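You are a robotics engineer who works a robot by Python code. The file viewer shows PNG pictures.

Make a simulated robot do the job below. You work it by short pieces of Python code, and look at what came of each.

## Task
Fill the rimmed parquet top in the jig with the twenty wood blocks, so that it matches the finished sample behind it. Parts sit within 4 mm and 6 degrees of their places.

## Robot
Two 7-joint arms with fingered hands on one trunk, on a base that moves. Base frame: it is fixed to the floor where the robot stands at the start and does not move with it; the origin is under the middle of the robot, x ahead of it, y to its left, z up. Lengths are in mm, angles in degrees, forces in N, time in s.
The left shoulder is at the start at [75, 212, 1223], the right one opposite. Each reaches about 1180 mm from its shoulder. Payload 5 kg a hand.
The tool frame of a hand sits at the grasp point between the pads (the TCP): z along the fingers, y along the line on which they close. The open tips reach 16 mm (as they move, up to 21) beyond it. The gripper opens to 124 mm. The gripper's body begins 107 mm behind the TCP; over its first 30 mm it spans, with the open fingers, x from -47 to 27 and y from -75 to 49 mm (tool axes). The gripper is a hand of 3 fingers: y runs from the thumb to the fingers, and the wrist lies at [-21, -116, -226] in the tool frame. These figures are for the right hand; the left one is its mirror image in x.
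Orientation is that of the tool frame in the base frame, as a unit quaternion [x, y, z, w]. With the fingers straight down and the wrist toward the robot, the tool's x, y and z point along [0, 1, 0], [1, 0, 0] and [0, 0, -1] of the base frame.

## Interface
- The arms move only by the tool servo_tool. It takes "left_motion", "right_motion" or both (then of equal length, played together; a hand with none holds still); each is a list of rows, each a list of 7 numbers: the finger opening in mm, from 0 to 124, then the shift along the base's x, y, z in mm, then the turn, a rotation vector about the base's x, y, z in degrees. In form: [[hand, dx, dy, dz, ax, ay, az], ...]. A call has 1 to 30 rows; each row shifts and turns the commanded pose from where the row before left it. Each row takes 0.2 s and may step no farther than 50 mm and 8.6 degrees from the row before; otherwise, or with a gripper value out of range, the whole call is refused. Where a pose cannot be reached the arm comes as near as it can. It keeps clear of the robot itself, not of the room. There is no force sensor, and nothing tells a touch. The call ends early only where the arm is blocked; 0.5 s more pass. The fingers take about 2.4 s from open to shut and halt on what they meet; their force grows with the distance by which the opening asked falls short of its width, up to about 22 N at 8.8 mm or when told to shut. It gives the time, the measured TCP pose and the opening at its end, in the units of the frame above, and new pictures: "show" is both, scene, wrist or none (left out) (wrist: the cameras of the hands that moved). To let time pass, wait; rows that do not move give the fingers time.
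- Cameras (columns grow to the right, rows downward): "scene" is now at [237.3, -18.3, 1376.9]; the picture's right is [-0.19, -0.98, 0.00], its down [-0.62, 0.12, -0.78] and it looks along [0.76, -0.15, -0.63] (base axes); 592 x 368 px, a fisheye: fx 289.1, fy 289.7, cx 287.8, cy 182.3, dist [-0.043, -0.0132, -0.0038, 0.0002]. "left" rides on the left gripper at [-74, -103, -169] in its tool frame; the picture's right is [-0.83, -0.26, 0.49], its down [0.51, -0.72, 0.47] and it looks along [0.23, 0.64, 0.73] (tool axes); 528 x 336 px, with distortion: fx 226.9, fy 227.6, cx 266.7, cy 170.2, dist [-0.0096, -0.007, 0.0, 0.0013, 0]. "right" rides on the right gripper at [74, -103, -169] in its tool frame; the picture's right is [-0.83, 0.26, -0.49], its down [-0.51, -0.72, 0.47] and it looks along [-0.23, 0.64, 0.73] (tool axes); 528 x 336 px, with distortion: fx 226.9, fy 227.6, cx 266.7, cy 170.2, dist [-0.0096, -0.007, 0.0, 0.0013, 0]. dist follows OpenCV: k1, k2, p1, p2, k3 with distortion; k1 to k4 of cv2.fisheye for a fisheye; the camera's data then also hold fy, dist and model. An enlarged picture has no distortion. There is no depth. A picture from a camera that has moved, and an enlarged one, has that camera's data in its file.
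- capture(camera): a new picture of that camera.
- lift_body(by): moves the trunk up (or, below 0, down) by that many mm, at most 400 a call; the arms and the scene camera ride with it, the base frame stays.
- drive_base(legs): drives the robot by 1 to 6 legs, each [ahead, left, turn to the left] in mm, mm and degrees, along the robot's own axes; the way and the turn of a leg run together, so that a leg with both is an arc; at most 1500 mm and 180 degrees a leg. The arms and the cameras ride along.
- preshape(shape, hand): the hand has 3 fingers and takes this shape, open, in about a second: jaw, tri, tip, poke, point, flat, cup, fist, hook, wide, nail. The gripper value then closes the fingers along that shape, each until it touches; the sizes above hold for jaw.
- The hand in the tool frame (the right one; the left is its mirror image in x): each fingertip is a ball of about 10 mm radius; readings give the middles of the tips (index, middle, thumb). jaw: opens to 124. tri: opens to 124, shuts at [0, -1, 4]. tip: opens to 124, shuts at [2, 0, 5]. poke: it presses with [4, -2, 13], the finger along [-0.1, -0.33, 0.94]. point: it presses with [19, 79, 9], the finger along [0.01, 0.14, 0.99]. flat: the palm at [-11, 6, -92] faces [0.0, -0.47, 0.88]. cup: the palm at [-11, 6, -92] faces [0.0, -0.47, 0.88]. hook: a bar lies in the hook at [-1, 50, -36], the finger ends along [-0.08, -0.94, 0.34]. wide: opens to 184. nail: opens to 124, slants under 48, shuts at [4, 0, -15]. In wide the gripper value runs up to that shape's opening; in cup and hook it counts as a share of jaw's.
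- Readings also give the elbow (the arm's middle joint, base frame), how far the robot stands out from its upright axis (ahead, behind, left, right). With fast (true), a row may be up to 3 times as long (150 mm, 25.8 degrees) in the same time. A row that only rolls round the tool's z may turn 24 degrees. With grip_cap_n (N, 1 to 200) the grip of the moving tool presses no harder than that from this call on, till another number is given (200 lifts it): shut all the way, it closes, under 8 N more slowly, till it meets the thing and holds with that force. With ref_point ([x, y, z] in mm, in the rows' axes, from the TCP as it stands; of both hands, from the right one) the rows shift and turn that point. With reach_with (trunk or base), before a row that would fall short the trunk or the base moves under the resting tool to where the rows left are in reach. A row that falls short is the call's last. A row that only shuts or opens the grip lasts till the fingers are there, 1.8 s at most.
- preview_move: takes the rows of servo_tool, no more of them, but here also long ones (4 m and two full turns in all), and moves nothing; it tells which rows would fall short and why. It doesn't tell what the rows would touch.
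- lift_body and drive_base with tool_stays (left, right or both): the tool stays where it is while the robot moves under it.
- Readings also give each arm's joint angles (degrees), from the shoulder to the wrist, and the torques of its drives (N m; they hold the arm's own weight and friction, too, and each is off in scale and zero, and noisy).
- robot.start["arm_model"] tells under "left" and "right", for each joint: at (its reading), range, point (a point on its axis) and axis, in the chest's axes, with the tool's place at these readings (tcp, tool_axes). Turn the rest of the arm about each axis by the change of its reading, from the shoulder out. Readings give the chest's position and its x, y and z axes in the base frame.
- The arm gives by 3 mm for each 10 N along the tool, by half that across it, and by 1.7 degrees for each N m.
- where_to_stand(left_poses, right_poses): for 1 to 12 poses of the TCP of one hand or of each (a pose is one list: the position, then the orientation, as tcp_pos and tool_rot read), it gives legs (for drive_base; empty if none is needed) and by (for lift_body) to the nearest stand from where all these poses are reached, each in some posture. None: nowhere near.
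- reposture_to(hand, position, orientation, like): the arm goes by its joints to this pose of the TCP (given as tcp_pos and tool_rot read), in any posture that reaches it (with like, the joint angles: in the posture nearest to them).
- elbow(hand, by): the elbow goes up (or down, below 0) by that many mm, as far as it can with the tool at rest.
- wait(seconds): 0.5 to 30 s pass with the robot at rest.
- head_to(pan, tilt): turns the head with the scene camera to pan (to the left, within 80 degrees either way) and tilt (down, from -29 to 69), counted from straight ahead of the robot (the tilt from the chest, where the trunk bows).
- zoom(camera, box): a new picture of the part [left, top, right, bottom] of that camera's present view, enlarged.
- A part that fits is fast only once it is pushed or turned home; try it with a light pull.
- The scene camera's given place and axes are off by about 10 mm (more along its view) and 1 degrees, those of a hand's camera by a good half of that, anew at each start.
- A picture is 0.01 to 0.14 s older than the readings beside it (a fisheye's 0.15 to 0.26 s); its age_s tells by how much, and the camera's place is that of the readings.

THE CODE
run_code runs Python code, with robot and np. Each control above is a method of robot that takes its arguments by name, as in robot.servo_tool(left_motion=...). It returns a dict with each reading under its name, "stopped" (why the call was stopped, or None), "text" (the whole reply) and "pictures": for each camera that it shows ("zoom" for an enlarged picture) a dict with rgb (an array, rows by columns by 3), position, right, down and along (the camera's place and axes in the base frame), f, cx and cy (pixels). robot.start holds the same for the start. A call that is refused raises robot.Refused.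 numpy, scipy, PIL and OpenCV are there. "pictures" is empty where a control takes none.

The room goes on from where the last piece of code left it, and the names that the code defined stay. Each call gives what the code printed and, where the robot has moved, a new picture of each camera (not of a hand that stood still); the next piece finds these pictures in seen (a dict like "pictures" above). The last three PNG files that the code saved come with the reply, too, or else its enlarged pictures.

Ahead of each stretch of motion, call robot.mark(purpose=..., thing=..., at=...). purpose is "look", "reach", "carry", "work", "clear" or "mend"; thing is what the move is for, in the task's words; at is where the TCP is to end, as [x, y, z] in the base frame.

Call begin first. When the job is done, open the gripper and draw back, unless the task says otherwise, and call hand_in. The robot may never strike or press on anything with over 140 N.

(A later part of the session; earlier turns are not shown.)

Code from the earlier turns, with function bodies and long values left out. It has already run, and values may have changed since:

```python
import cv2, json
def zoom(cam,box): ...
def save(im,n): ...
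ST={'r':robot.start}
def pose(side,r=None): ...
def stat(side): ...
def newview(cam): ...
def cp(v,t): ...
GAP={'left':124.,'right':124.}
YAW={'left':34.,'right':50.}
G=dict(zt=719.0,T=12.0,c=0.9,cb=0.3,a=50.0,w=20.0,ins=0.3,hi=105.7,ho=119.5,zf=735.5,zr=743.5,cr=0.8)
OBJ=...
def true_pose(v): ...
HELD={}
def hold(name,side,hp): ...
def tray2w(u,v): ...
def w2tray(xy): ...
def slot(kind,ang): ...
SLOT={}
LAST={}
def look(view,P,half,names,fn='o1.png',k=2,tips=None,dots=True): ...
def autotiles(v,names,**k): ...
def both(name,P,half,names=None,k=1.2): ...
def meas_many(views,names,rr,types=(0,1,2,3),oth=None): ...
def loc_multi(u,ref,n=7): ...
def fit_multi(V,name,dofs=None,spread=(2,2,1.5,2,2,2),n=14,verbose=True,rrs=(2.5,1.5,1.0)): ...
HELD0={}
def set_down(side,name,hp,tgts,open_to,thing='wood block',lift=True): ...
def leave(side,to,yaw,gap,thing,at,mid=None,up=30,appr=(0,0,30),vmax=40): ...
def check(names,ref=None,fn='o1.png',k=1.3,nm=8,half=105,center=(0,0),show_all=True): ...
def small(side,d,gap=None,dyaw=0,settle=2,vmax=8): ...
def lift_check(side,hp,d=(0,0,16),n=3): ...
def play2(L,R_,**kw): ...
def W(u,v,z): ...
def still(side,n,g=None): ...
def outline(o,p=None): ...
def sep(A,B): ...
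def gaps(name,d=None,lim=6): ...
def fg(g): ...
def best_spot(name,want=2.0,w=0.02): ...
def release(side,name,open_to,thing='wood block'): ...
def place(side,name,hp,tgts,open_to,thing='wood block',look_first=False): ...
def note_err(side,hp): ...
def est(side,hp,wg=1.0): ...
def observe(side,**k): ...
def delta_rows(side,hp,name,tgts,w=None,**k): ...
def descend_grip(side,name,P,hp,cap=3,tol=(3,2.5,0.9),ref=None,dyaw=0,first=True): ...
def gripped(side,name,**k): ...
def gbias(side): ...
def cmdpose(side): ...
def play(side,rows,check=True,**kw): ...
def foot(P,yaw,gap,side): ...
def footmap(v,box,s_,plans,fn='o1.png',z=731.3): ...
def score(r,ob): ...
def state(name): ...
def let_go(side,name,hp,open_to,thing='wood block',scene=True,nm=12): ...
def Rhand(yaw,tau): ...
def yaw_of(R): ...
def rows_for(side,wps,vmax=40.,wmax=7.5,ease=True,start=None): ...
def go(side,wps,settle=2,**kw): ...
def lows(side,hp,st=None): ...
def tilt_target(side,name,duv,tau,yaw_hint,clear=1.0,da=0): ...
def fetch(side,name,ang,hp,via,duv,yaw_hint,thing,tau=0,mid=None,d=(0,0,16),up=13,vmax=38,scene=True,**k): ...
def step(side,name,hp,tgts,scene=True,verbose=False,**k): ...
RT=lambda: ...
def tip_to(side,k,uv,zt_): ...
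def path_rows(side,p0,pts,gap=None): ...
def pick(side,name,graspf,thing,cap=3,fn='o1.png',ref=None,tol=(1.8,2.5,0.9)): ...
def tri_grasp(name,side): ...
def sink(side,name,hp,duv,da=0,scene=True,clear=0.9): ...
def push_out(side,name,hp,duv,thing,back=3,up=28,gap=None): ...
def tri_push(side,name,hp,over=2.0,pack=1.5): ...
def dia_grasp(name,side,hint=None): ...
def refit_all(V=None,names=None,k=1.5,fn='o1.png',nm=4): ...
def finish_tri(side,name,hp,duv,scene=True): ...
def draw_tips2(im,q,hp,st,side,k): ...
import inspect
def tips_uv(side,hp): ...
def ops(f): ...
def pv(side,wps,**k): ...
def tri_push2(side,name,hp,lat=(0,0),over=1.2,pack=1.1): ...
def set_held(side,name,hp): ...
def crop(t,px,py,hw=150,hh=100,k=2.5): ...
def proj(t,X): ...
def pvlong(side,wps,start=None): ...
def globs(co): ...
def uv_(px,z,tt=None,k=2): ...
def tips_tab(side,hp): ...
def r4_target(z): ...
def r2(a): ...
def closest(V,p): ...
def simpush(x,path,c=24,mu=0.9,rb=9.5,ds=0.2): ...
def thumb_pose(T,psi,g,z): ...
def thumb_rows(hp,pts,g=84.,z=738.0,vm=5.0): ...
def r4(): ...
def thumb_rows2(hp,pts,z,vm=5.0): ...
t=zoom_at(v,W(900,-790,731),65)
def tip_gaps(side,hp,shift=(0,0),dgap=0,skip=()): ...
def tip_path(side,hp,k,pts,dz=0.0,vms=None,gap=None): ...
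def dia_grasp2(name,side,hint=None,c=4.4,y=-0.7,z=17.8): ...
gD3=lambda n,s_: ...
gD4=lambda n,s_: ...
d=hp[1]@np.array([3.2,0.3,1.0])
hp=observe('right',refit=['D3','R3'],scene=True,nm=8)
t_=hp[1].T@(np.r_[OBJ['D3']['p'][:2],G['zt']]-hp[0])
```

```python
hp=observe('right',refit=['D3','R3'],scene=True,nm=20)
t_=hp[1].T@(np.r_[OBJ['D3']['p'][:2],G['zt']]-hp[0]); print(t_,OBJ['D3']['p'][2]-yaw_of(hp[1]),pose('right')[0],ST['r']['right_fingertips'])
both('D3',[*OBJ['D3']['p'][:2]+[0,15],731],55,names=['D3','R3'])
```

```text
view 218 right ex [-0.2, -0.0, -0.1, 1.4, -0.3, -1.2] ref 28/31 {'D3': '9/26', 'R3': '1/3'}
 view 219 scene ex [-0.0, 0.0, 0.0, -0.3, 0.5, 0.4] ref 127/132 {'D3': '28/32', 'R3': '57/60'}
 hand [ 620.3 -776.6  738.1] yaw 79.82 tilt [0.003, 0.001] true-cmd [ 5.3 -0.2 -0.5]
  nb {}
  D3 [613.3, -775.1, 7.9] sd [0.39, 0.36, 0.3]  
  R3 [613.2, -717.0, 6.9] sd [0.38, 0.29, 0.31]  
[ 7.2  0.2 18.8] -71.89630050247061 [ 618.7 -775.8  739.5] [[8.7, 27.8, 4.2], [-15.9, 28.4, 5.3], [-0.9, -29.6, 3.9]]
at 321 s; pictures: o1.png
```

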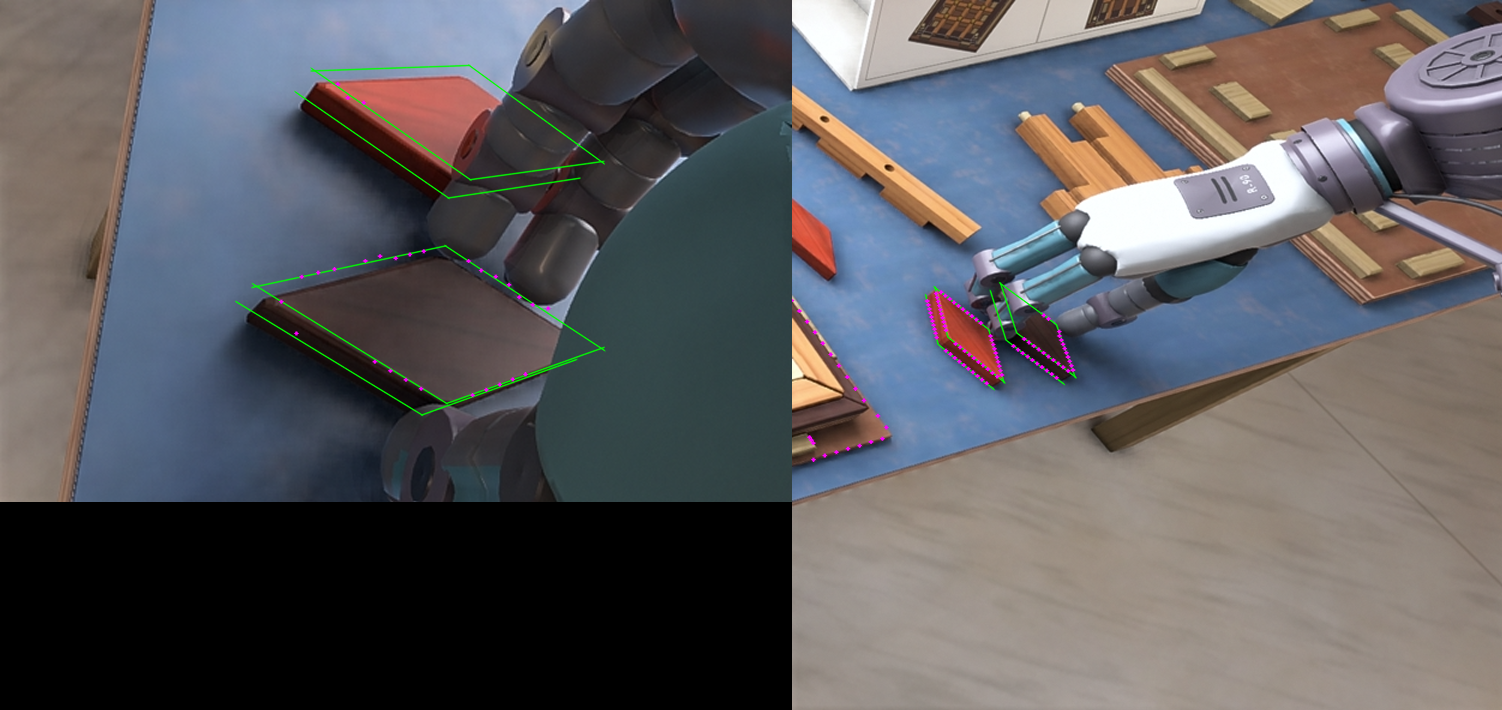

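```python
def locate(side,names):
    v=newview(side); autotiles(v,names,5); ob=loc_multi(v,names); hp=true_pose(v); LAST.update(V=[v],ob=ob); print(' located',len(ob),'ex',v['e0'].round(1),hp[0],'yaw %.1f'%yaw_of(hp[1])); return hp
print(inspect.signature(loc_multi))
hp=locate('right',['D3','R3'])
t_=hp[1].T@(np.r_[OBJ['D3']['p'][:2],G['zt']]-hp[0]); print(t_,OBJ['D3']['p'][2]-yaw_of(hp[1]))
look(LAST['V'][0],[*OBJ['D3']['p'][:2]+[0,15],731],55,['D3','R3'],'o1.png',k=1.8)
```

```text
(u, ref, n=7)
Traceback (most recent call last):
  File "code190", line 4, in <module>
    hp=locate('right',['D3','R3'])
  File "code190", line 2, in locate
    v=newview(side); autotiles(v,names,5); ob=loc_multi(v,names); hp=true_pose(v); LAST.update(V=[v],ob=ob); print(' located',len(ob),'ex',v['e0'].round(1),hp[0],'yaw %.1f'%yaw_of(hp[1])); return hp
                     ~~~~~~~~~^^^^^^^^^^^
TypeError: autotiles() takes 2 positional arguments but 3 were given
at 321 s; pictures: none, as the robot has not moved
```

```python
def locate(side,names,n=14):
    v=newview(side); autotiles(v,names,zf=5); ob=loc_multi(v,names,n); hp=true_pose(v); LAST.update(V=[v],ob=ob); print(' located',len(ob),'ex',v['e0'].round(1),hp[0],'yaw %.1f'%yaw_of(hp[1])); return hp
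hp=locate('right',['D3','R3'])
t_=hp[1].T@(np.r_[OBJ['D3']['p'][:2],G['zt']]-hp[0]); print(t_,OBJ['D3']['p'][2]-yaw_of(hp[1]))
look(LAST['V'][0],[*OBJ['D3']['p'][:2]+[0,15],731],55,['D3','R3'],'o1.png',k=1.8)
```

```text
located 74 ex [ 0.2  0.  -0.2 -0.   0.   1.3] [ 618.9 -775.6  741. ] yaw 79.7
[ 5.7 -0.7 21.7] -71.74815038773494
at 321 s; pictures: o1.png
```

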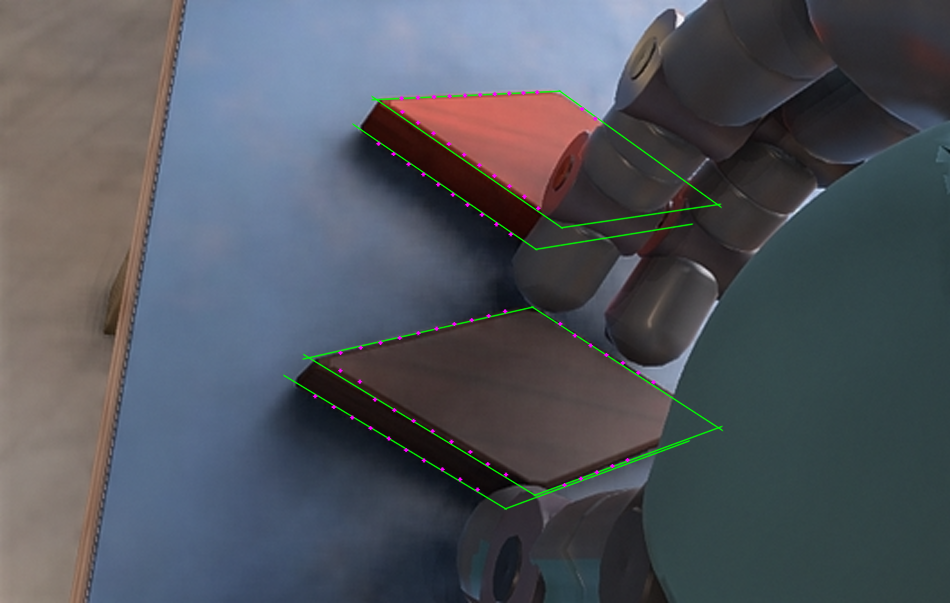

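```python
d=hp[1]@np.array([1.0,0,3.0])
play('right',[[36.5,*map(float,d),0,0,-2.5]]+still('right',2,36.5))
hp=locate('right',['D3','R3'])
t_=hp[1].T@(np.r_[OBJ['D3']['p'][:2],G['zt']]-hp[0]); print(t_,OBJ['D3']['p'][2]-yaw_of(hp[1]),pose('right')[0][2]-G['zt'])
if 2.5<t_[0]<6.8 and 16.3<t_[2]<19.2:
    play('right',still('right',2,0.),grip_cap_n=3); stat('right')
    hp=gripped('right','D3',spread=(1.5,1.5,2.5,0,0,0),fn='o1.png',nm=12,ref=['R3'])
else: look(LAST['V'][0],[*OBJ['D3']['p'][:2]+[0,15],731],55,['D3','R3'],'o1.png',k=1.2)
```

```text
moved [-0.4 -0.6 -2.5] asked [-1.   0.2 -3. ] off cmd [ 4.3 -0.2  1.4]
 located 74 ex [ 0.1  0.1 -0.3 -0.2 -0.   0.1] [ 618.4 -776.5  737.2] yaw 77.0
[ 5.2  0.1 17.9] -69.12146961008892 17.659010355217447
right p [ 618.4 -776.1  737. ] yaw 77.37 z [0.0, 0.004, -1.0] gap 30.8 jaw tips [[10.1, 23.8, 5.1], [-16.4, 25.4, 5.0], [0.3, -27.9, 3.9]] q [106.6, 81.1, -111.7, 68.3, 142.8, -67.0, -112.6] elb [257.2, -758.6, 1187.1] t 322.6
   D3 score 27.2/35 [613.82, -775.24, 8.91] sd [0.15, 0.09, 0.21]
   D3 score 14.9/24 [610.37, -777.39, 8.92] sd [0.19, 0.13, 0.23]
 view 223 ['R3', 'R3'] 56 ex [0.7, 0.3, 0.2] hand [ 619.2 -775.8  737.3] in hand [ 5.4 -0.7 17.9] angle -68.4
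at 323 s; pictures: scene, right, o1.png
```

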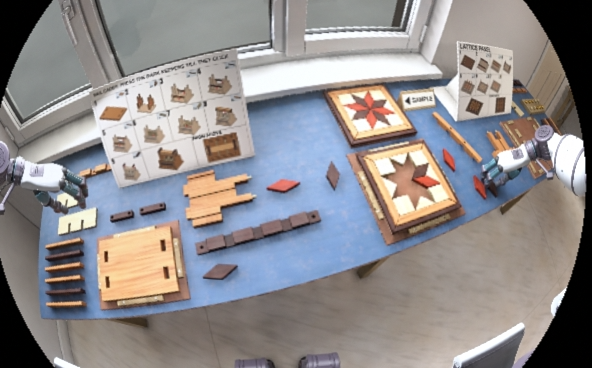

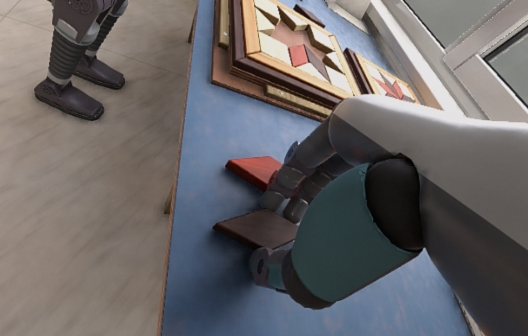

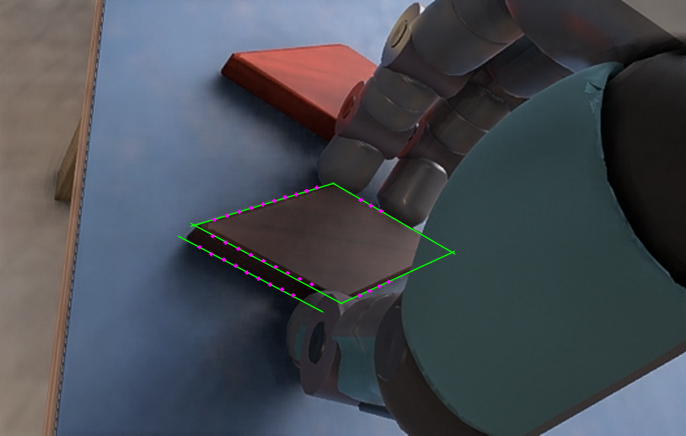

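```python
SLOT['D3']=202.5; tD3=(2.4,0.5)
print(fg(gaps('D3',np.array([*tD3,0]))))
Pt,ywt,h=tilt_target('right','D3',tD3,12,101); print(Pt,ywt,h,lows('right',(Pt,Rhand(ywt,12))),tip_gaps('right',(Pt,Rhand(ywt,12)),skip=['D3']))
nb3=['T1','Q2','T4','R4','D4','Q4','T2']
hp=fetch('right','D3',202.5,hp,[(0,0,26,0),(-3,40,48,4)],tD3,101,'dark diamond block',tau=12,up=14,nb=nb3)
print(state('D3'),fg(gaps('D3')))
both('D3',[*tray2w(-35,-15),752],55)
```

```text
{'T4': 1.9, 'D4': 3.6, 'Q2': 2.7, 'R4': 2.7}
[ 611.2 -472.   760.9] 102.03796801264149 6.348793119683933 [13.5  1. ] [{'T4': np.float64(2.2)}, {}, {'Q2': np.float64(-8.9), 'R4': np.float64(-10.1)}]
to [ 611.2 -472.   760.9] 102.0 h 6.3
   moved [ 0.5 -0.2 14.6] asked [ 0.  0. 16.] off cmd [ 4.9 -0.1 -0. ]
 gap 30.8 -> 30.2
   moved [ -9.9 304.   24.5] asked [ -6.2 303.6  25.7] off cmd [ 1.2  0.3 -1.2]
right p [ 609.  -472.3  776.1] yaw 101.90 z [0.043, -0.198, -0.979] gap 30.2 jaw tips [[10.1, 23.8, 5.1], [-16.4, 25.4, 5.0], [-1.1, -27.6, 3.8]] q [114.2, 76.3, -110.8, 110.6, 106.6, -58.9, -77.6] elb [298.9, -746.9, 1200.3] t 326.8
D4 not seen
 view 224 right ex [0.0, -0.1, -0.0, -0.7, 0.0, 0.1] ref 71/84 {'D3': '30/34', 'T1': '12/13', 'Q2': '37/43', 'T4': '23/25', 'R4': '16/19', 'Q4': '27/34', 'T2': '0/1'}
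 view 225 scene ex [0.0, 0.0, 0.0, -0.3, 0.1, 0.8] ref 111/123 {'D3': '21/26', 'Q2': '30/33', 'T4': '40/44', 'R4': '3/3', 'Q4': '41/44', 'T2': '33/35'}
 hand [ 608.6 -472.2  776.4] yaw 101.85 tilt [0.044, -0.197] true-cmd [ 0.8  0.4 -0.9]
  nb {'T1': [2.2, -1.5, -0.7], 'Q2': [-1.3, -1.1, 0.0], 'T4': [-1.4, -1.2, 0.2], 'R4': [0.6, -3.6, -2.3], 'D4': [0.7, -0.9, -0.8], 'Q4': [-1.3, 1.3, -0.1], 'T2': [-0.7, 1.4, 0.3]}
  D3 [606.3, -476.2, 34.0, 759.6, -10.7, 5.0] sd [0.21, 0.18, 0.23, 0.23, 0.8, 0.56] dev [1.78, 2.02, 0.34] over floor 22.5
  in hand [ 3.1  0.1 17.1] {'T4': 0.9, 'D4': 5.0, 'Q2': 3.8, 'R4': 4.0}
 lows [28.8 16.7]
[ 1.8  2.   0.3 22.5] {'T4': 0.9, 'D4': 5.0, 'Q2': 3.8, 'R4': 4.0}
at 327 s; pictures: scene, right, o1.png
```

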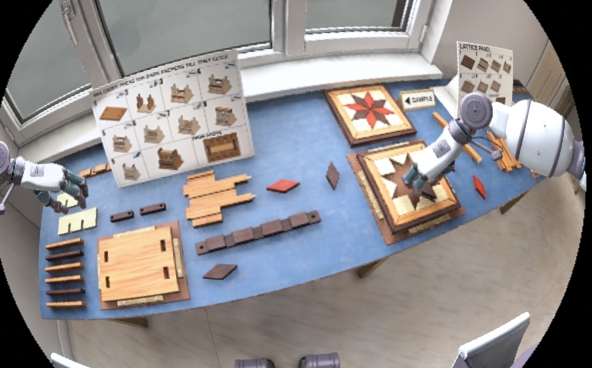

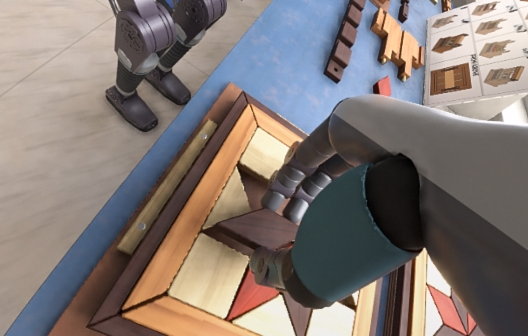

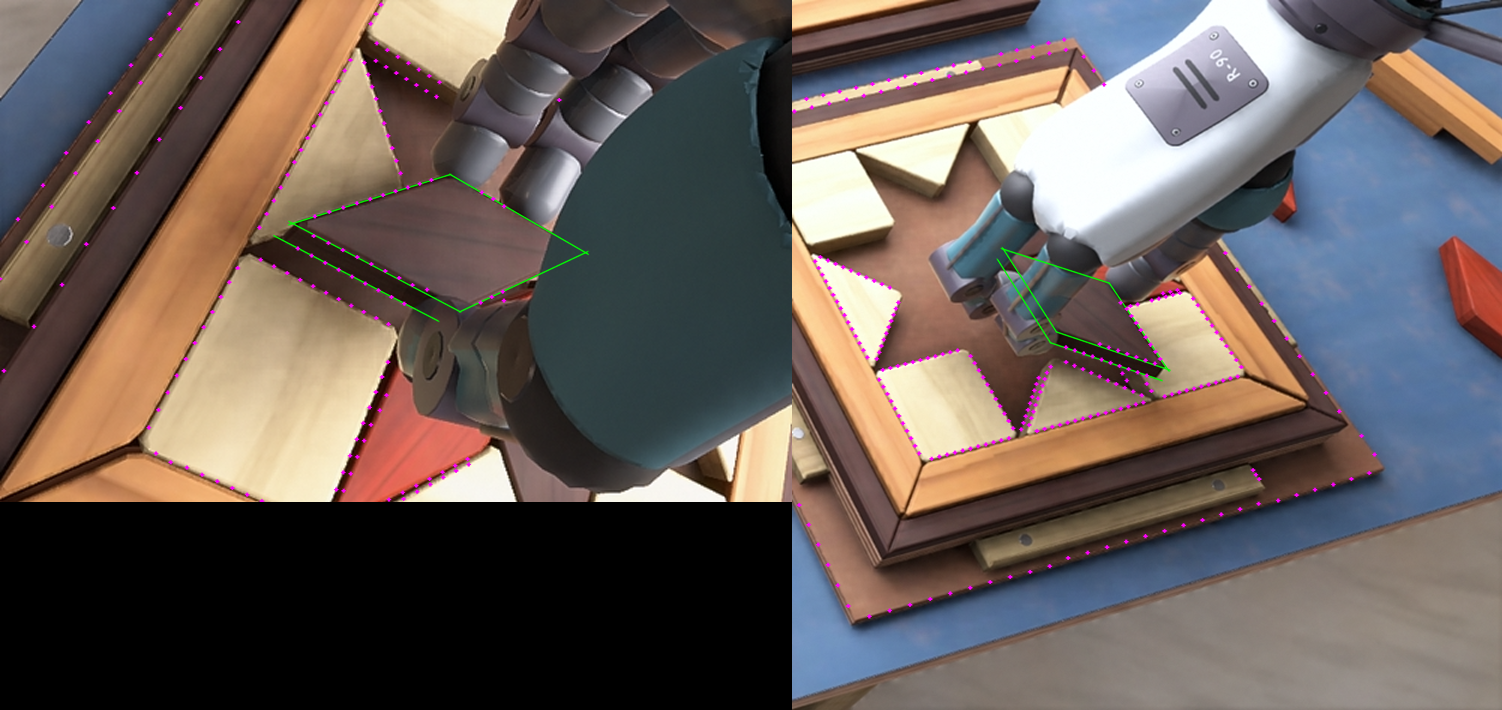

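```python
hp=step('right','D3',hp,[(2.6,0.4,0,17.5),(2.6,0.4,0,13)],nb=nb3)
print(fg(gaps('D3')),tip_gaps('right',hp,skip=['D3']))
both('D3',[*tray2w(-35,-15),750],50)
```

```text
moved [ 4.3 -0.8 -9.7] asked [ 1.1 -1.4 -9.5] off cmd [ 4.3  1.  -1.4]
D4 not seen
  in hand [ 4.7 -0.2 17.3] {'T4': 3.9, 'D4': 2.2, 'Q2': 1.2, 'R4': 0.8}
 -> [4.36, 0.06, 1.11, 12.22] tilt [-11.3, 5.9] TCPz 766.3 lows [18.7  6.5] true-cmd [ 4.1  1.  -1.6]
{'T4': 3.9, 'D4': 2.2, 'Q2': 1.2, 'R4': 0.8} [{'T4': np.float64(2.3)}, {}, {'Q2': np.float64(-6.0), 'R4': np.float64(-9.2)}]
at 328 s; pictures: scene, right, o1.png
```

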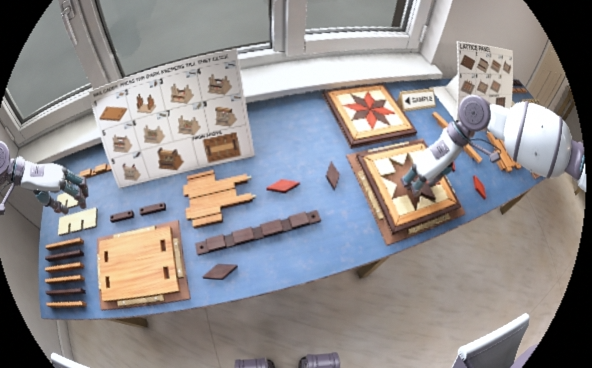

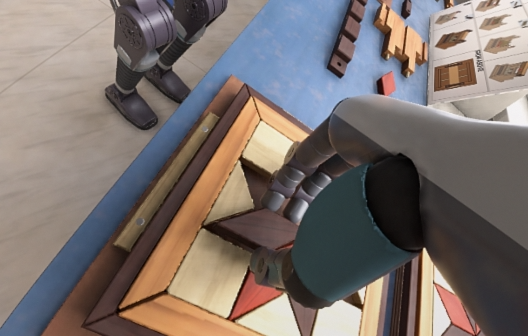

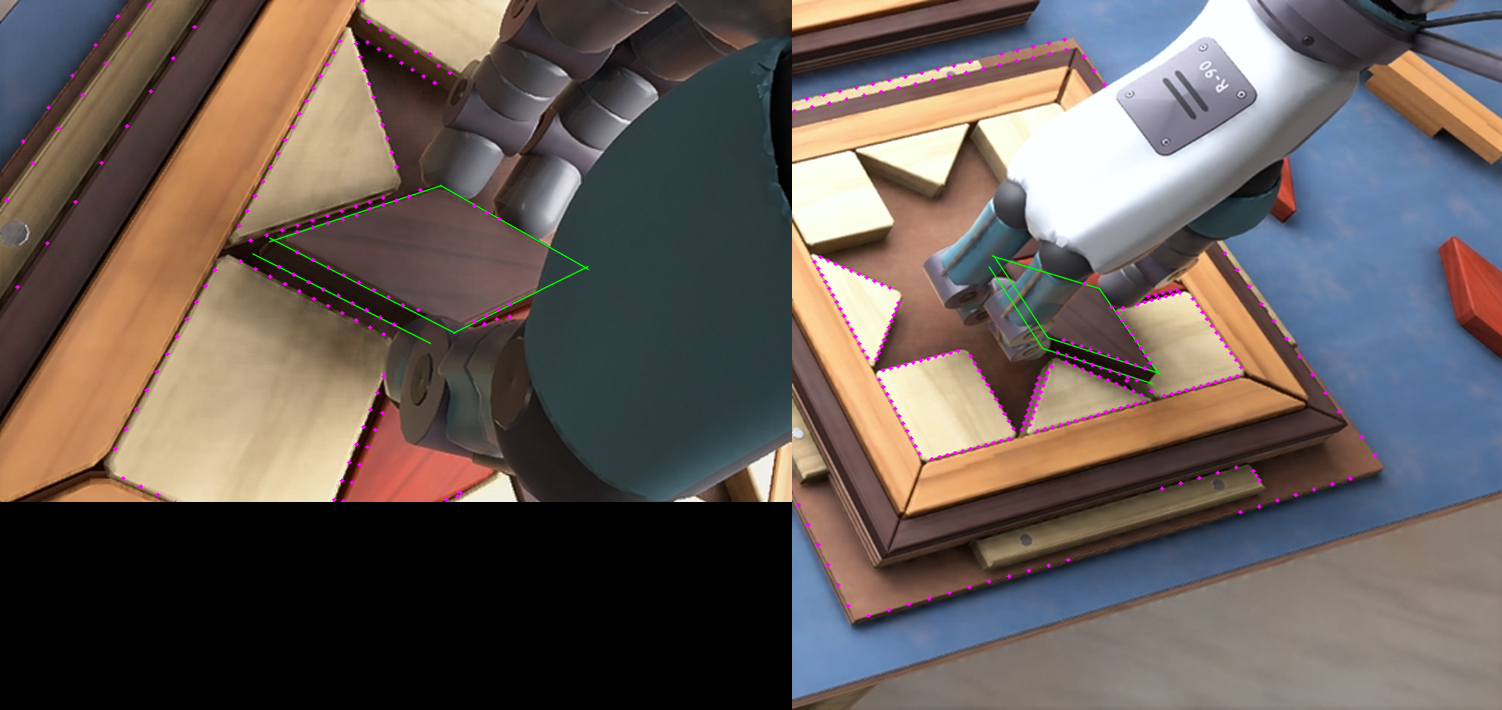

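```python
hp=step('right','D3',hp,[(2.8,0.7,0.2,10.4),(2.8,0.7,0.2,6.9)],nb=nb3)
print(fg(gaps('D3')),tip_gaps('right',hp,skip=['D3']))
both('D3',[*tray2w(-35,-15),748],50)
```

```text
moved [-3.6 -1.6 -5. ] asked [-1.6  0.3 -5.3] off cmd [ 2.3 -0.9 -1.1]
D4 not seen
  in hand [ 5.3  1.1 17.7] {'S2': 4.9, 'T4': 0.9, 'D4': 4.8, 'Q2': 2.3, 'R4': 3.7}
 -> [0.47, 0.66, 0.25, 6.72] tilt [-11.7, 5.5] TCPz 761.4 lows [13.8  1.7] true-cmd [ 2.7 -0.6 -1.1]
{'S2': 4.9, 'T4': 0.9, 'D4': 4.8, 'Q2': 2.3, 'R4': 3.7} [{'T4': np.float64(-0.3)}, {}, {'Q2': np.float64(-9.8), 'R4': np.float64(-8.8)}]
at 329 s; pictures: scene, right, o1.png
```

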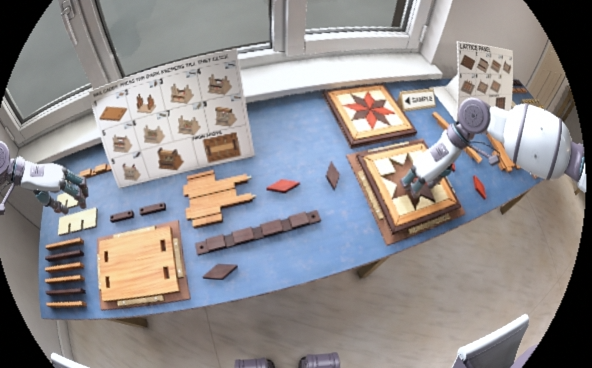

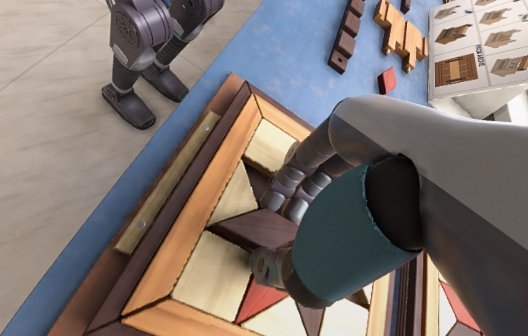

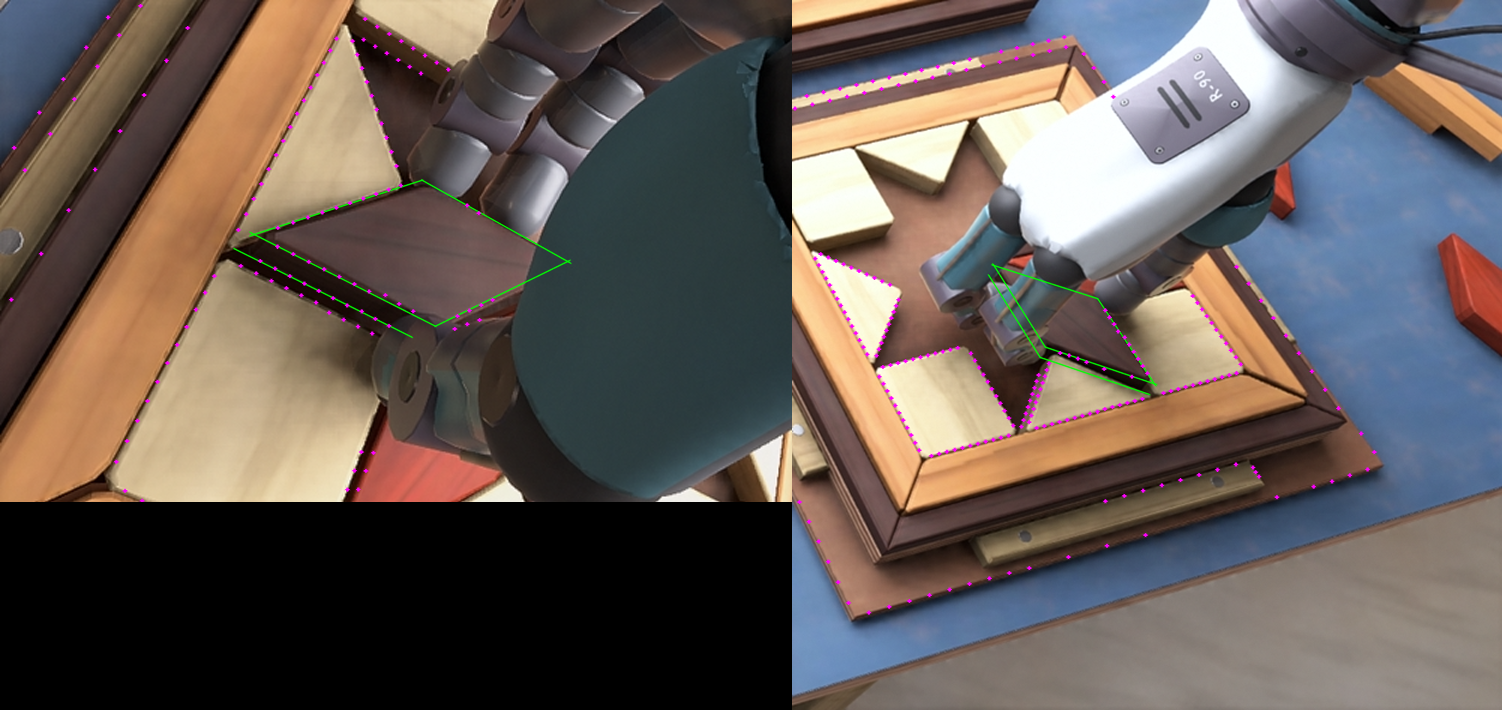

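```python
hp=let_go('right','D3',hp,41,'dark diamond block')
hp=observe('right',nm=10,refit=['D3'],nb=nb3)
print(fg(gaps('D3')),tips_uv('right',hp).round(1),lows('right',hp),tip_gaps('right',hp))
both('D3',[*tray2w(-35,-15),748],50)
```

```text
D4 not seen
 landed [0.49, 1.82, -0.82] shift in tool [-0.0, 1.1] turn -1.1 (in-hand y was 1.1) {'S2': 4.4, 'T4': -0.6, 'D4': 4.9, 'Q2': 3.7, 'R4': 4.7} n 42
D4 not seen
 view 232 right ex [-0.0, -0.1, 0.1, 0.1, 0.3, -0.1] ref 75/85 {'D3': '26/41', 'T1': '7/8', 'Q2': '34/37', 'T4': '30/35', 'R4': '14/15', 'Q4': '27/35'}
 view 233 scene ex [-0.0, 0.0, 0.0, 0.1, 0.6, 0.2] ref 113/127 {'D3': '13/20', 'Q2': '31/34', 'T4': '40/44', 'Q4': '40/44', 'T2': '34/35'}
 hand [ 610.  -474.4  761.6] yaw 101.05 tilt [0.041, -0.198] true-cmd [ 2.6 -0.6 -0.9]
  nb {'T1': [2.1, -1.4, -0.6], 'Q2': [-1.2, -0.9, -0.1], 'T4': [-1.4, -1.1, 0.3], 'R4': [0.8, -3.3, -2.4], 'D4': [0.6, -0.9, -0.8], 'Q4': [-1.4, 1.4, -0.2], 'T2': [-0.7, 1.4, 0.1]}
  D3 [608.1, -475.8, 33.1] sd [0.18, 0.15, 0.22] dev [3.46, 1.98, -0.54] 
{'T4': 1.8, 'D4': 3.1, 'Q2': 3.8, 'R4': 2.8} [[-45.6  14.3  13.6]
 [-20.9  13.5  13.7]
 [-37.8 -46.8  26.4]] [14.9  0.8] [{'D3': np.float64(2.8)}, {'D3': np.float64(2.1)}, {'D3': np.float64(3.0), 'Q2': np.float64(-10.0), 'R4': np.float64(-7.2)}]
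at 331 s; pictures: scene, right, o1.png
```

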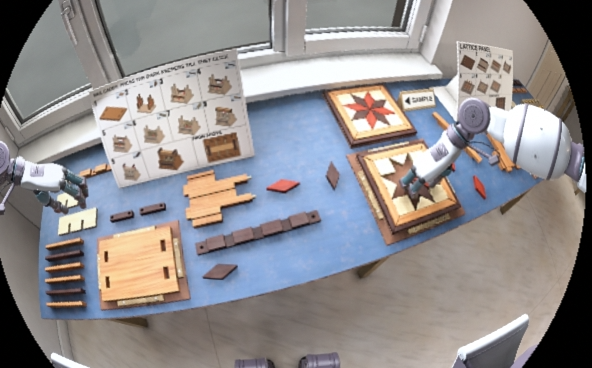

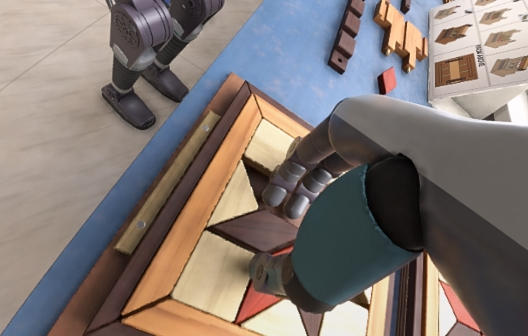

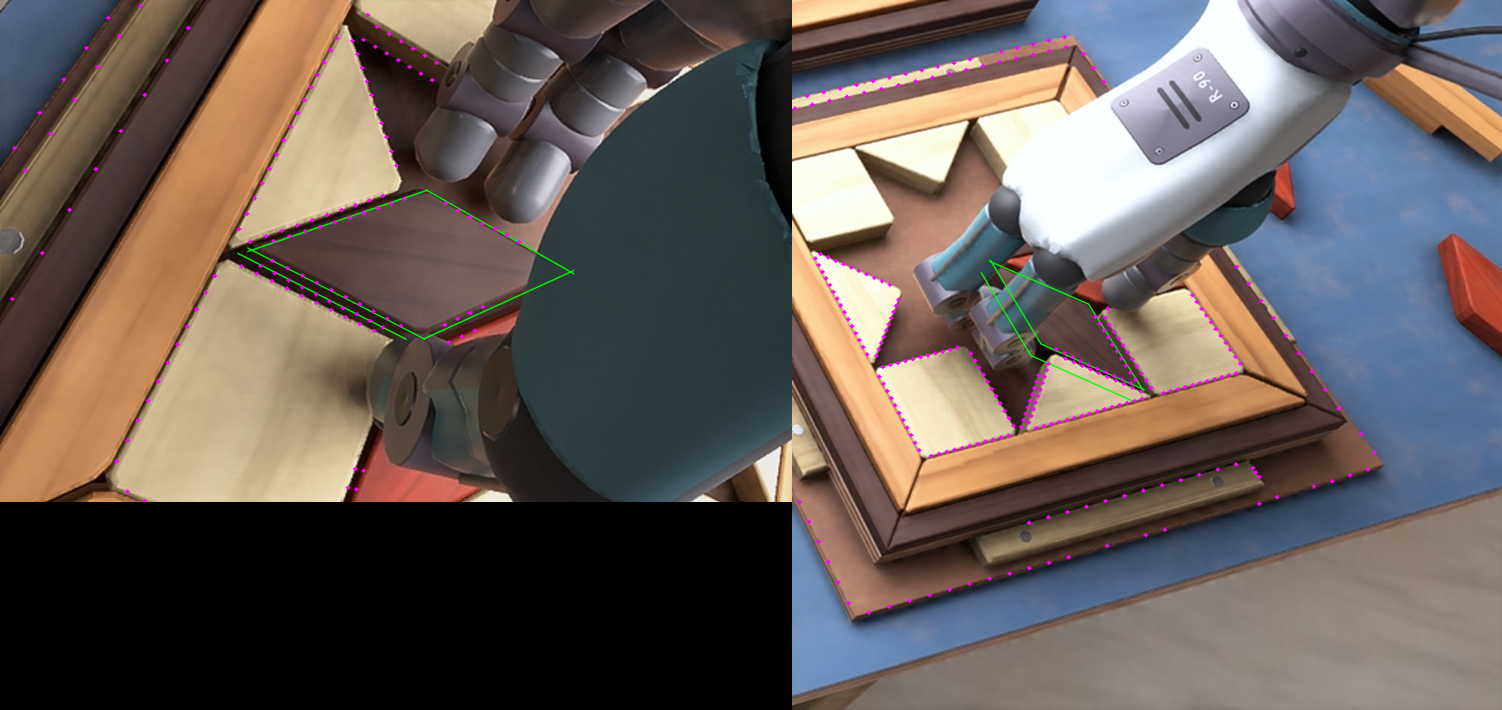

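```python
def topview(v,box,s_,z=749.3,names=(),gain=1.0,gam=1.0):
    """tray-aligned plan view (u up, v left) of the plane z from view v"""
    u0,u1,v0,v1=box; U,Vv=np.meshgrid(np.arange(u1,u0,-1/s_),np.arange(v1,v0,-1/s_),indexing='ij'); c=OBJ['tray']['p']; R=RT()
    Pw=np.stack([c[0]+R[0,0]*U+R[0,1]*Vv,c[1]+R[1,0]*U+R[1,1]*Vv,np.full(U.shape,z)],-1).reshape(-1,3)
    im=np.zeros((*U.shape,3),np.uint8); best=np.zeros(U.shape)
    for t in [v['base']]+v['tiles']:
        tc=cp(v,t); px=proj(tc,Pw).reshape(*U.shape,2).astype(np.float32); h,w=t['rgb'].shape[:2]
        ok=(px[...,0]>1)&(px[...,0]<w-2)&(px[...,1]>1)&(px[...,1]<h-2)&(t['f']>best)
        im[ok]=cv2.remap(t['rgb'],px[...,0],px[...,1],cv2.INTER_CUBIC)[ok]; best[ok]=t['f']
    im=(255*np.clip(im/255*gain,0,1)**gam).astype(np.uint8)
    for n in names:
        o=np.array([w2tray(p_) for p_ in outline(OBJ[n])]); pts=np.c_[(v1-o[:,1])*s_,(u1-o[:,0])*s_]
        cv2.polylines(im,[(pts*16).astype(np.int32)],True,(0,255,0),1,cv2.LINE_AA,4)
    return im
v=LAST['V'][0]
save(np.hstack([topview(v,(-95,10,-60,30),9,gam=0.6),topview(v,(-95,10,-60,30),9,names=['D3','T4','Q2','R4'],gam=0.6)]),'o1.png')
```

```text
at 331 s; pictures: o1.png
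```

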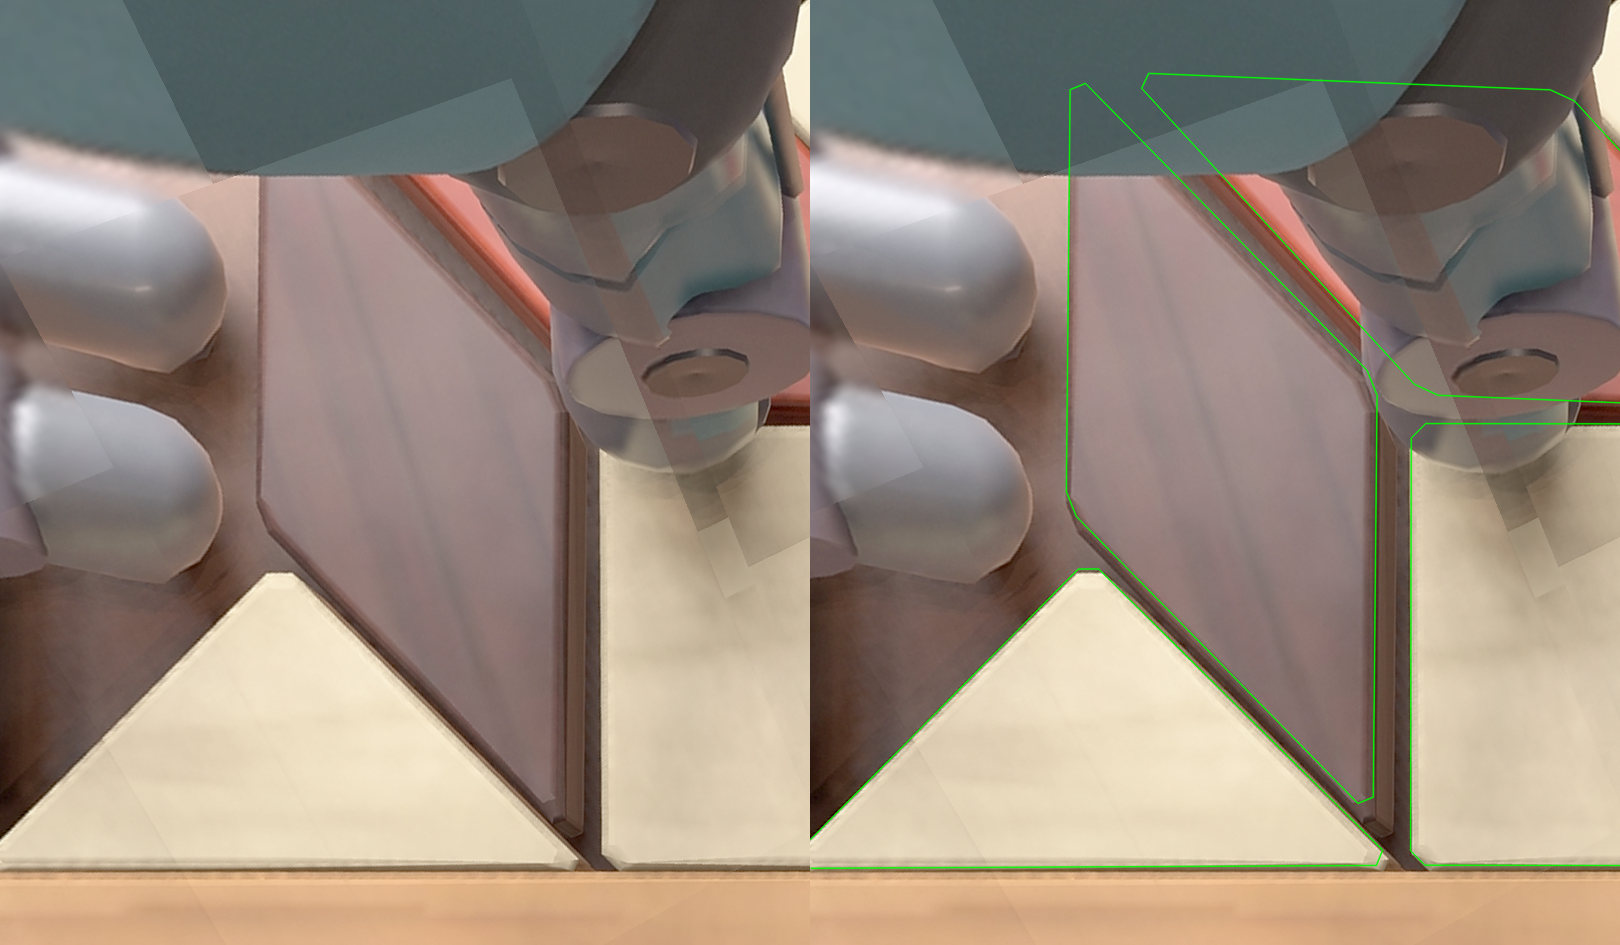

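```python
rows=tip_path('right',hp,0,[(-41.2,13.6),(-42.6,8.4)],dz=0.4,vms=[5,3.0])
robot.mark(purpose='work',thing='dark diamond block: push it home',at=(hp[0]+np.array(rows)[:,1:4].sum(0)).tolist())
play('right',rows+still('right',2))
OBJ['D3']['p'][:2]=tray2w(*(slot('d',202.5)[:2]+[1.0,-1.0]))
hp=observe('right',nm=10,refit=['D3'],nb=nb3)
print(fg(gaps('D3')),tips_uv('right',hp).round(1),lows('right',hp),tip_gaps('right',hp))
v=LAST['V'][0]; save(topview(v,(-95,10,-60,30),8,names=['D3','T4','Q2','R4'],gam=0.6),'o1.png')
```

```text
moved [ 4.5 -3.3  0.6] asked [ 4.1 -5.3  0.4] off cmd [ 2.7  0.9 -0.7]
D4 not seen
 view 234 right ex [-0.0, -0.1, -0.0, -0.3, -0.1, 1.3] ref 76/85 {'D3': '23/33', 'T1': '12/13', 'Q2': '33/38', 'T4': '31/35', 'R4': '12/15', 'Q4': '29/38'}
 view 235 scene ex [-0.0, 0.0, 0.0, -0.1, 0.6, 0.2] ref 118/131 {'D3': '5/14', 'Q2': '32/36', 'T4': '41/44', 'R4': '3/3', 'Q4': '41/44', 'T2': '34/35'}
 hand [ 614.2 -478.3  763.6] yaw 100.96 tilt [0.041, -0.199] true-cmd [2.7 0.7 0.6]
  nb {'T1': [2.1, -1.3, 0.1], 'Q2': [-1.2, -1.1, -0.2], 'T4': [-1.4, -1.2, 0.2], 'R4': [1.2, -3.7, -3.1], 'D4': [0.6, -0.8, -0.8], 'Q4': [-1.3, 1.5, -0.2], 'T2': [-0.6, 1.5, 0.1]}
  D3 [605.5, -477.5, 33.2] sd [0.16, 0.18, 0.18] dev [0.58, 0.87, -0.49] 
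{'S2': 4.6, 'T4': 0.4, 'D4': 4.4, 'Q2': 2.9, 'R4': 4.5} [[-42.1   9.8  15.6]
 [-17.4   8.9  15.6]
 [-34.5 -51.4  28.3]] [16.8  2.7] [{'T4': np.float64(4.7), 'D3': np.float64(-0.7)}, {'D3': np.float64(-1.3)}, {'Q2': np.float64(-8.3), 'R4': np.float64(-10.3)}]
at 332 s; pictures: scene, right, o1.png
```

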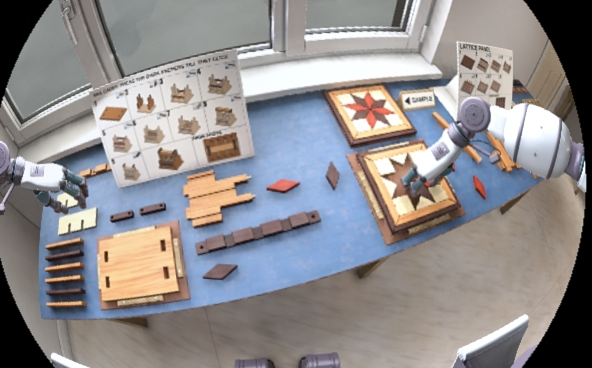

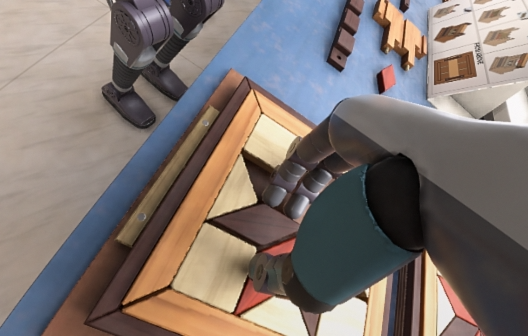

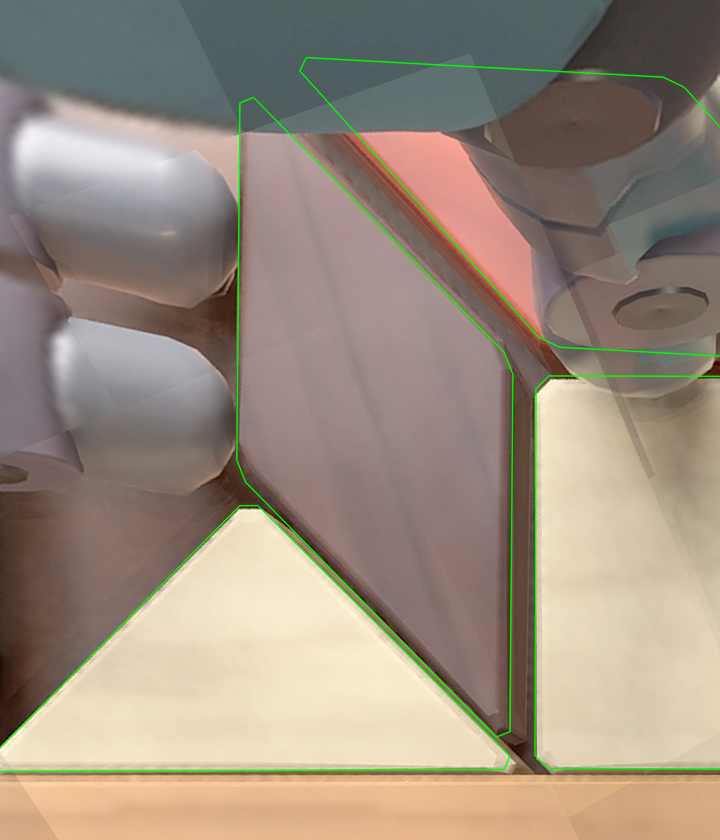

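```python
d=RT()@np.array([-0.6,-2.6,0]); d[2]=-1.0
small('right',d,vmax=4)
OBJ['D3']['p'][:2]=tray2w(*(slot('d',202.5)[:2]+[0.3,-1.2]))
hp=observe('right',nm=10,refit=['D3'],nb=nb3)
print(fg(gaps('D3')),tips_uv('right',hp).round(1),lows('right',hp),tip_gaps('right',hp))
v=LAST['V'][0]; save(topview(v,(-95,10,-60,30),8,names=['D3','T4','Q2','R4'],gam=0.6),'o1.png')
```

```text
moved [-0.1 -2.5 -1.7] asked [-0.1 -2.7 -1. ] off cmd [ 2.6  1.1 -1.4]
D4 not seen
 view 236 right ex [-0.0, -0.1, -0.0, 1.9, -0.2, 0.1] ref 76/85 {'D3': '20/32', 'T1': '13/14', 'Q2': '32/37', 'T4': '31/35', 'R4': '10/14', 'Q4': '31/39'}
 view 237 scene ex [-0.0, 0.0, 0.1, 0.0, 0.6, 0.3] ref 111/124 {'D3': '4/10', 'Q2': '32/35', 'T4': '41/44', 'R4': '2/2', 'Q4': '41/44', 'T2': '34/35'}
 hand [ 616.1 -480.9  760.7] yaw 100.96 tilt [0.04, -0.198] true-cmd [ 4.8  0.9 -1.2]
  nb {'T1': [2.0, -1.2, 0.4], 'Q2': [-1.2, -1.1, -0.2], 'T4': [-1.4, -1.2, 0.2], 'R4': [1.4, -3.9, -3.9], 'D4': [0.6, -0.8, -0.8], 'Q4': [-1.3, 1.4, -0.1], 'T2': [-0.7, 1.5, 0.1]}
  D3 [604.9, -480.4, 31.6] sd [0.17, 0.17, 0.18] dev [-0.63, -1.88, -2.07] 
{'S2': 3.0, 'T4': 0.5, 'D4': 4.5, 'Q2': 0.0, 'R4': 3.6} [[-40.7   6.9  12.7]
 [-16.    6.   12.7]
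 [-33.  -54.2  25.5]] [13.9 -0.1] [{'T4': np.float64(4.2), 'D3': np.float64(-0.7)}, {'D3': np.float64(-0.7)}, {'Q2': np.float64(-6.8), 'R4': np.float64(-9.9)}]
at 332 s; pictures: scene, right, o1.png
```

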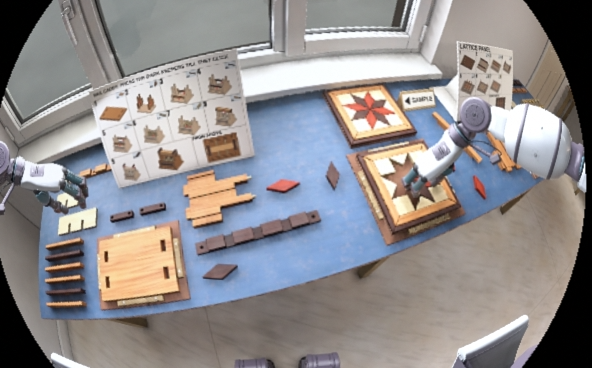

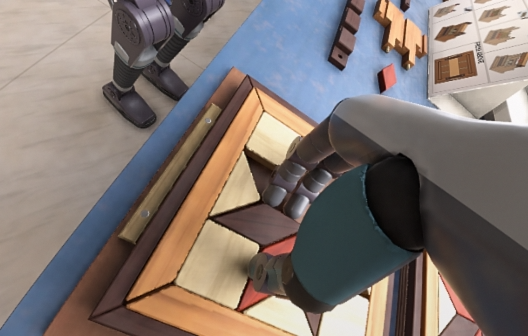

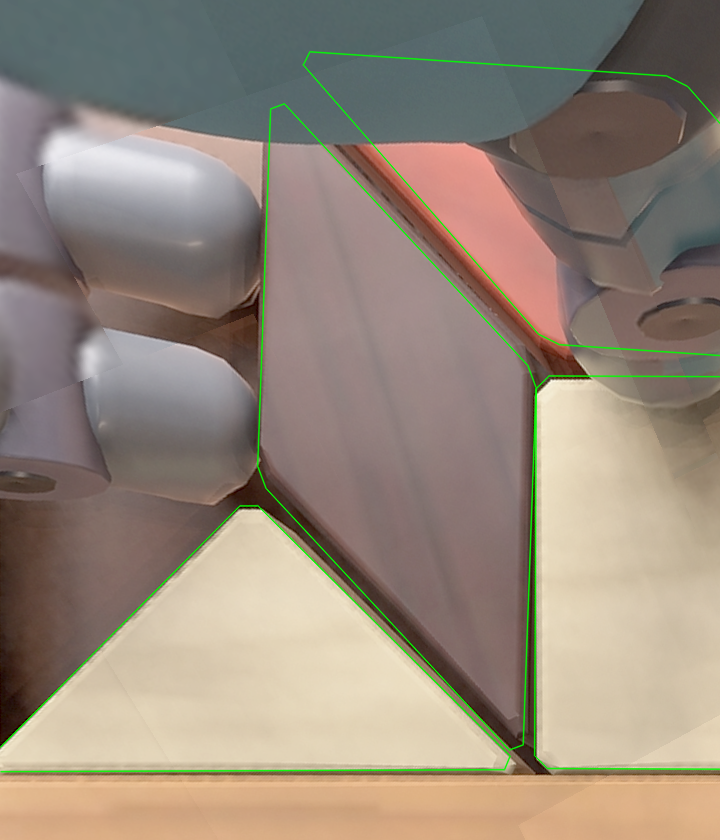

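```python
def depart(side,hp,back,thing,g=None,up=15):
    b=RT()@np.r_[back,0]; g=float(GAP[side] if g is None else g)
    robot.mark(purpose='clear',thing=thing,at=(hp[0]+b+[0,0,up+3]).tolist())
    play(side,[[g,float(b[0]),float(b[1]),3,0,0,0],[g,0,0,float(up),0,0,0]])
gR3=lambda n,s_:dia_grasp2(n,s_,75,c=4.6)
P,yw=gR3('R3','right')
depart('right',hp,(0,2.0),'dark diamond block')
st=cmdpose('right'); y0=YAW['right']
robot.mark(purpose='reach',thing='red diamond block',at=P.tolist())
go('right',[(st[0]+[0,-10,16],y0-2,44,10),(P+[0,35,55],yw+3,44,0),(P+[0,0,30],yw,44,0)],start=st,vmax=42); stat('right')
OBJ['R4']['p'][:3]=[*tray2w(*(slot('d',247.5)[:2]+[0.5,-3.5])),OBJ['tray']['p'][2]+67.5-2]
OBJ['D3']['p'][:3]=[*tray2w(*(slot('d',202.5)[:2]+[0.7,-1.7])),OBJ['tray']['p'][2]+22.5-1]
refit_all(fn=None,nm=6)
save(topview(LAST['S'],(-95,95,-95,95),6,names=['D3','D4','R4','T1','T4','Q2'],gam=0.75),'o1.png')
```

```text
moved [-1.9  0.6 18.8] asked [-0.4  2.  18. ] off cmd [ 1.1 -0.3 -0.6]
   moved [   3.3 -237.1  -12.3] asked [   3.4 -238.6  -11.2] off cmd [ 1.   1.2 -1.7]
right p [ 615.4 -717.1  767. ] yaw 74.48 z [-0.004, -0.001, -1.0] gap 43.2 jaw tips [[8.3, 30.9, 5.5], [-15.9, 31.6, 5.4], [-1.2, -33.3, 4.2]] q [108.1, 85.6, -108.3, 81.3, 136.0, -61.8, -100.1] elb [218.7, -765.0, 1201.6] t 335.7
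tray moved [-0.34, -0.06] -0.02 deg score 267/298
{'S1': [1.1, 0.3, 0.0], 'S2': [-0.6, 1.1, 0.1], 'S3': [0.2, -1.0, -0.0], 'S4': [-0.6, 1.2, -0.1], 'T1': [2.7, -1.3, -0.1], 'T2': [-0.5, 1.4, 0.2], 'T3': [1.6, 1.1, -0.0], 'T4': [-1.0, -1.3, 0.1], 'D3': [1.8, -2.0, -0.5], 'D4': [1.4, -1.0, -1.2], 'Q1': [1.5, -1.4, -0.1], 'Q2': [-0.8, -1.1, 0.2], 'Q3': [1.6, 0.1, -0.1], 'Q4': [-1.1, 1.3, -0.0], 'R4': [0.7, -3.5, -1.9]}
at 336 s; pictures: scene, right, o1.png
```

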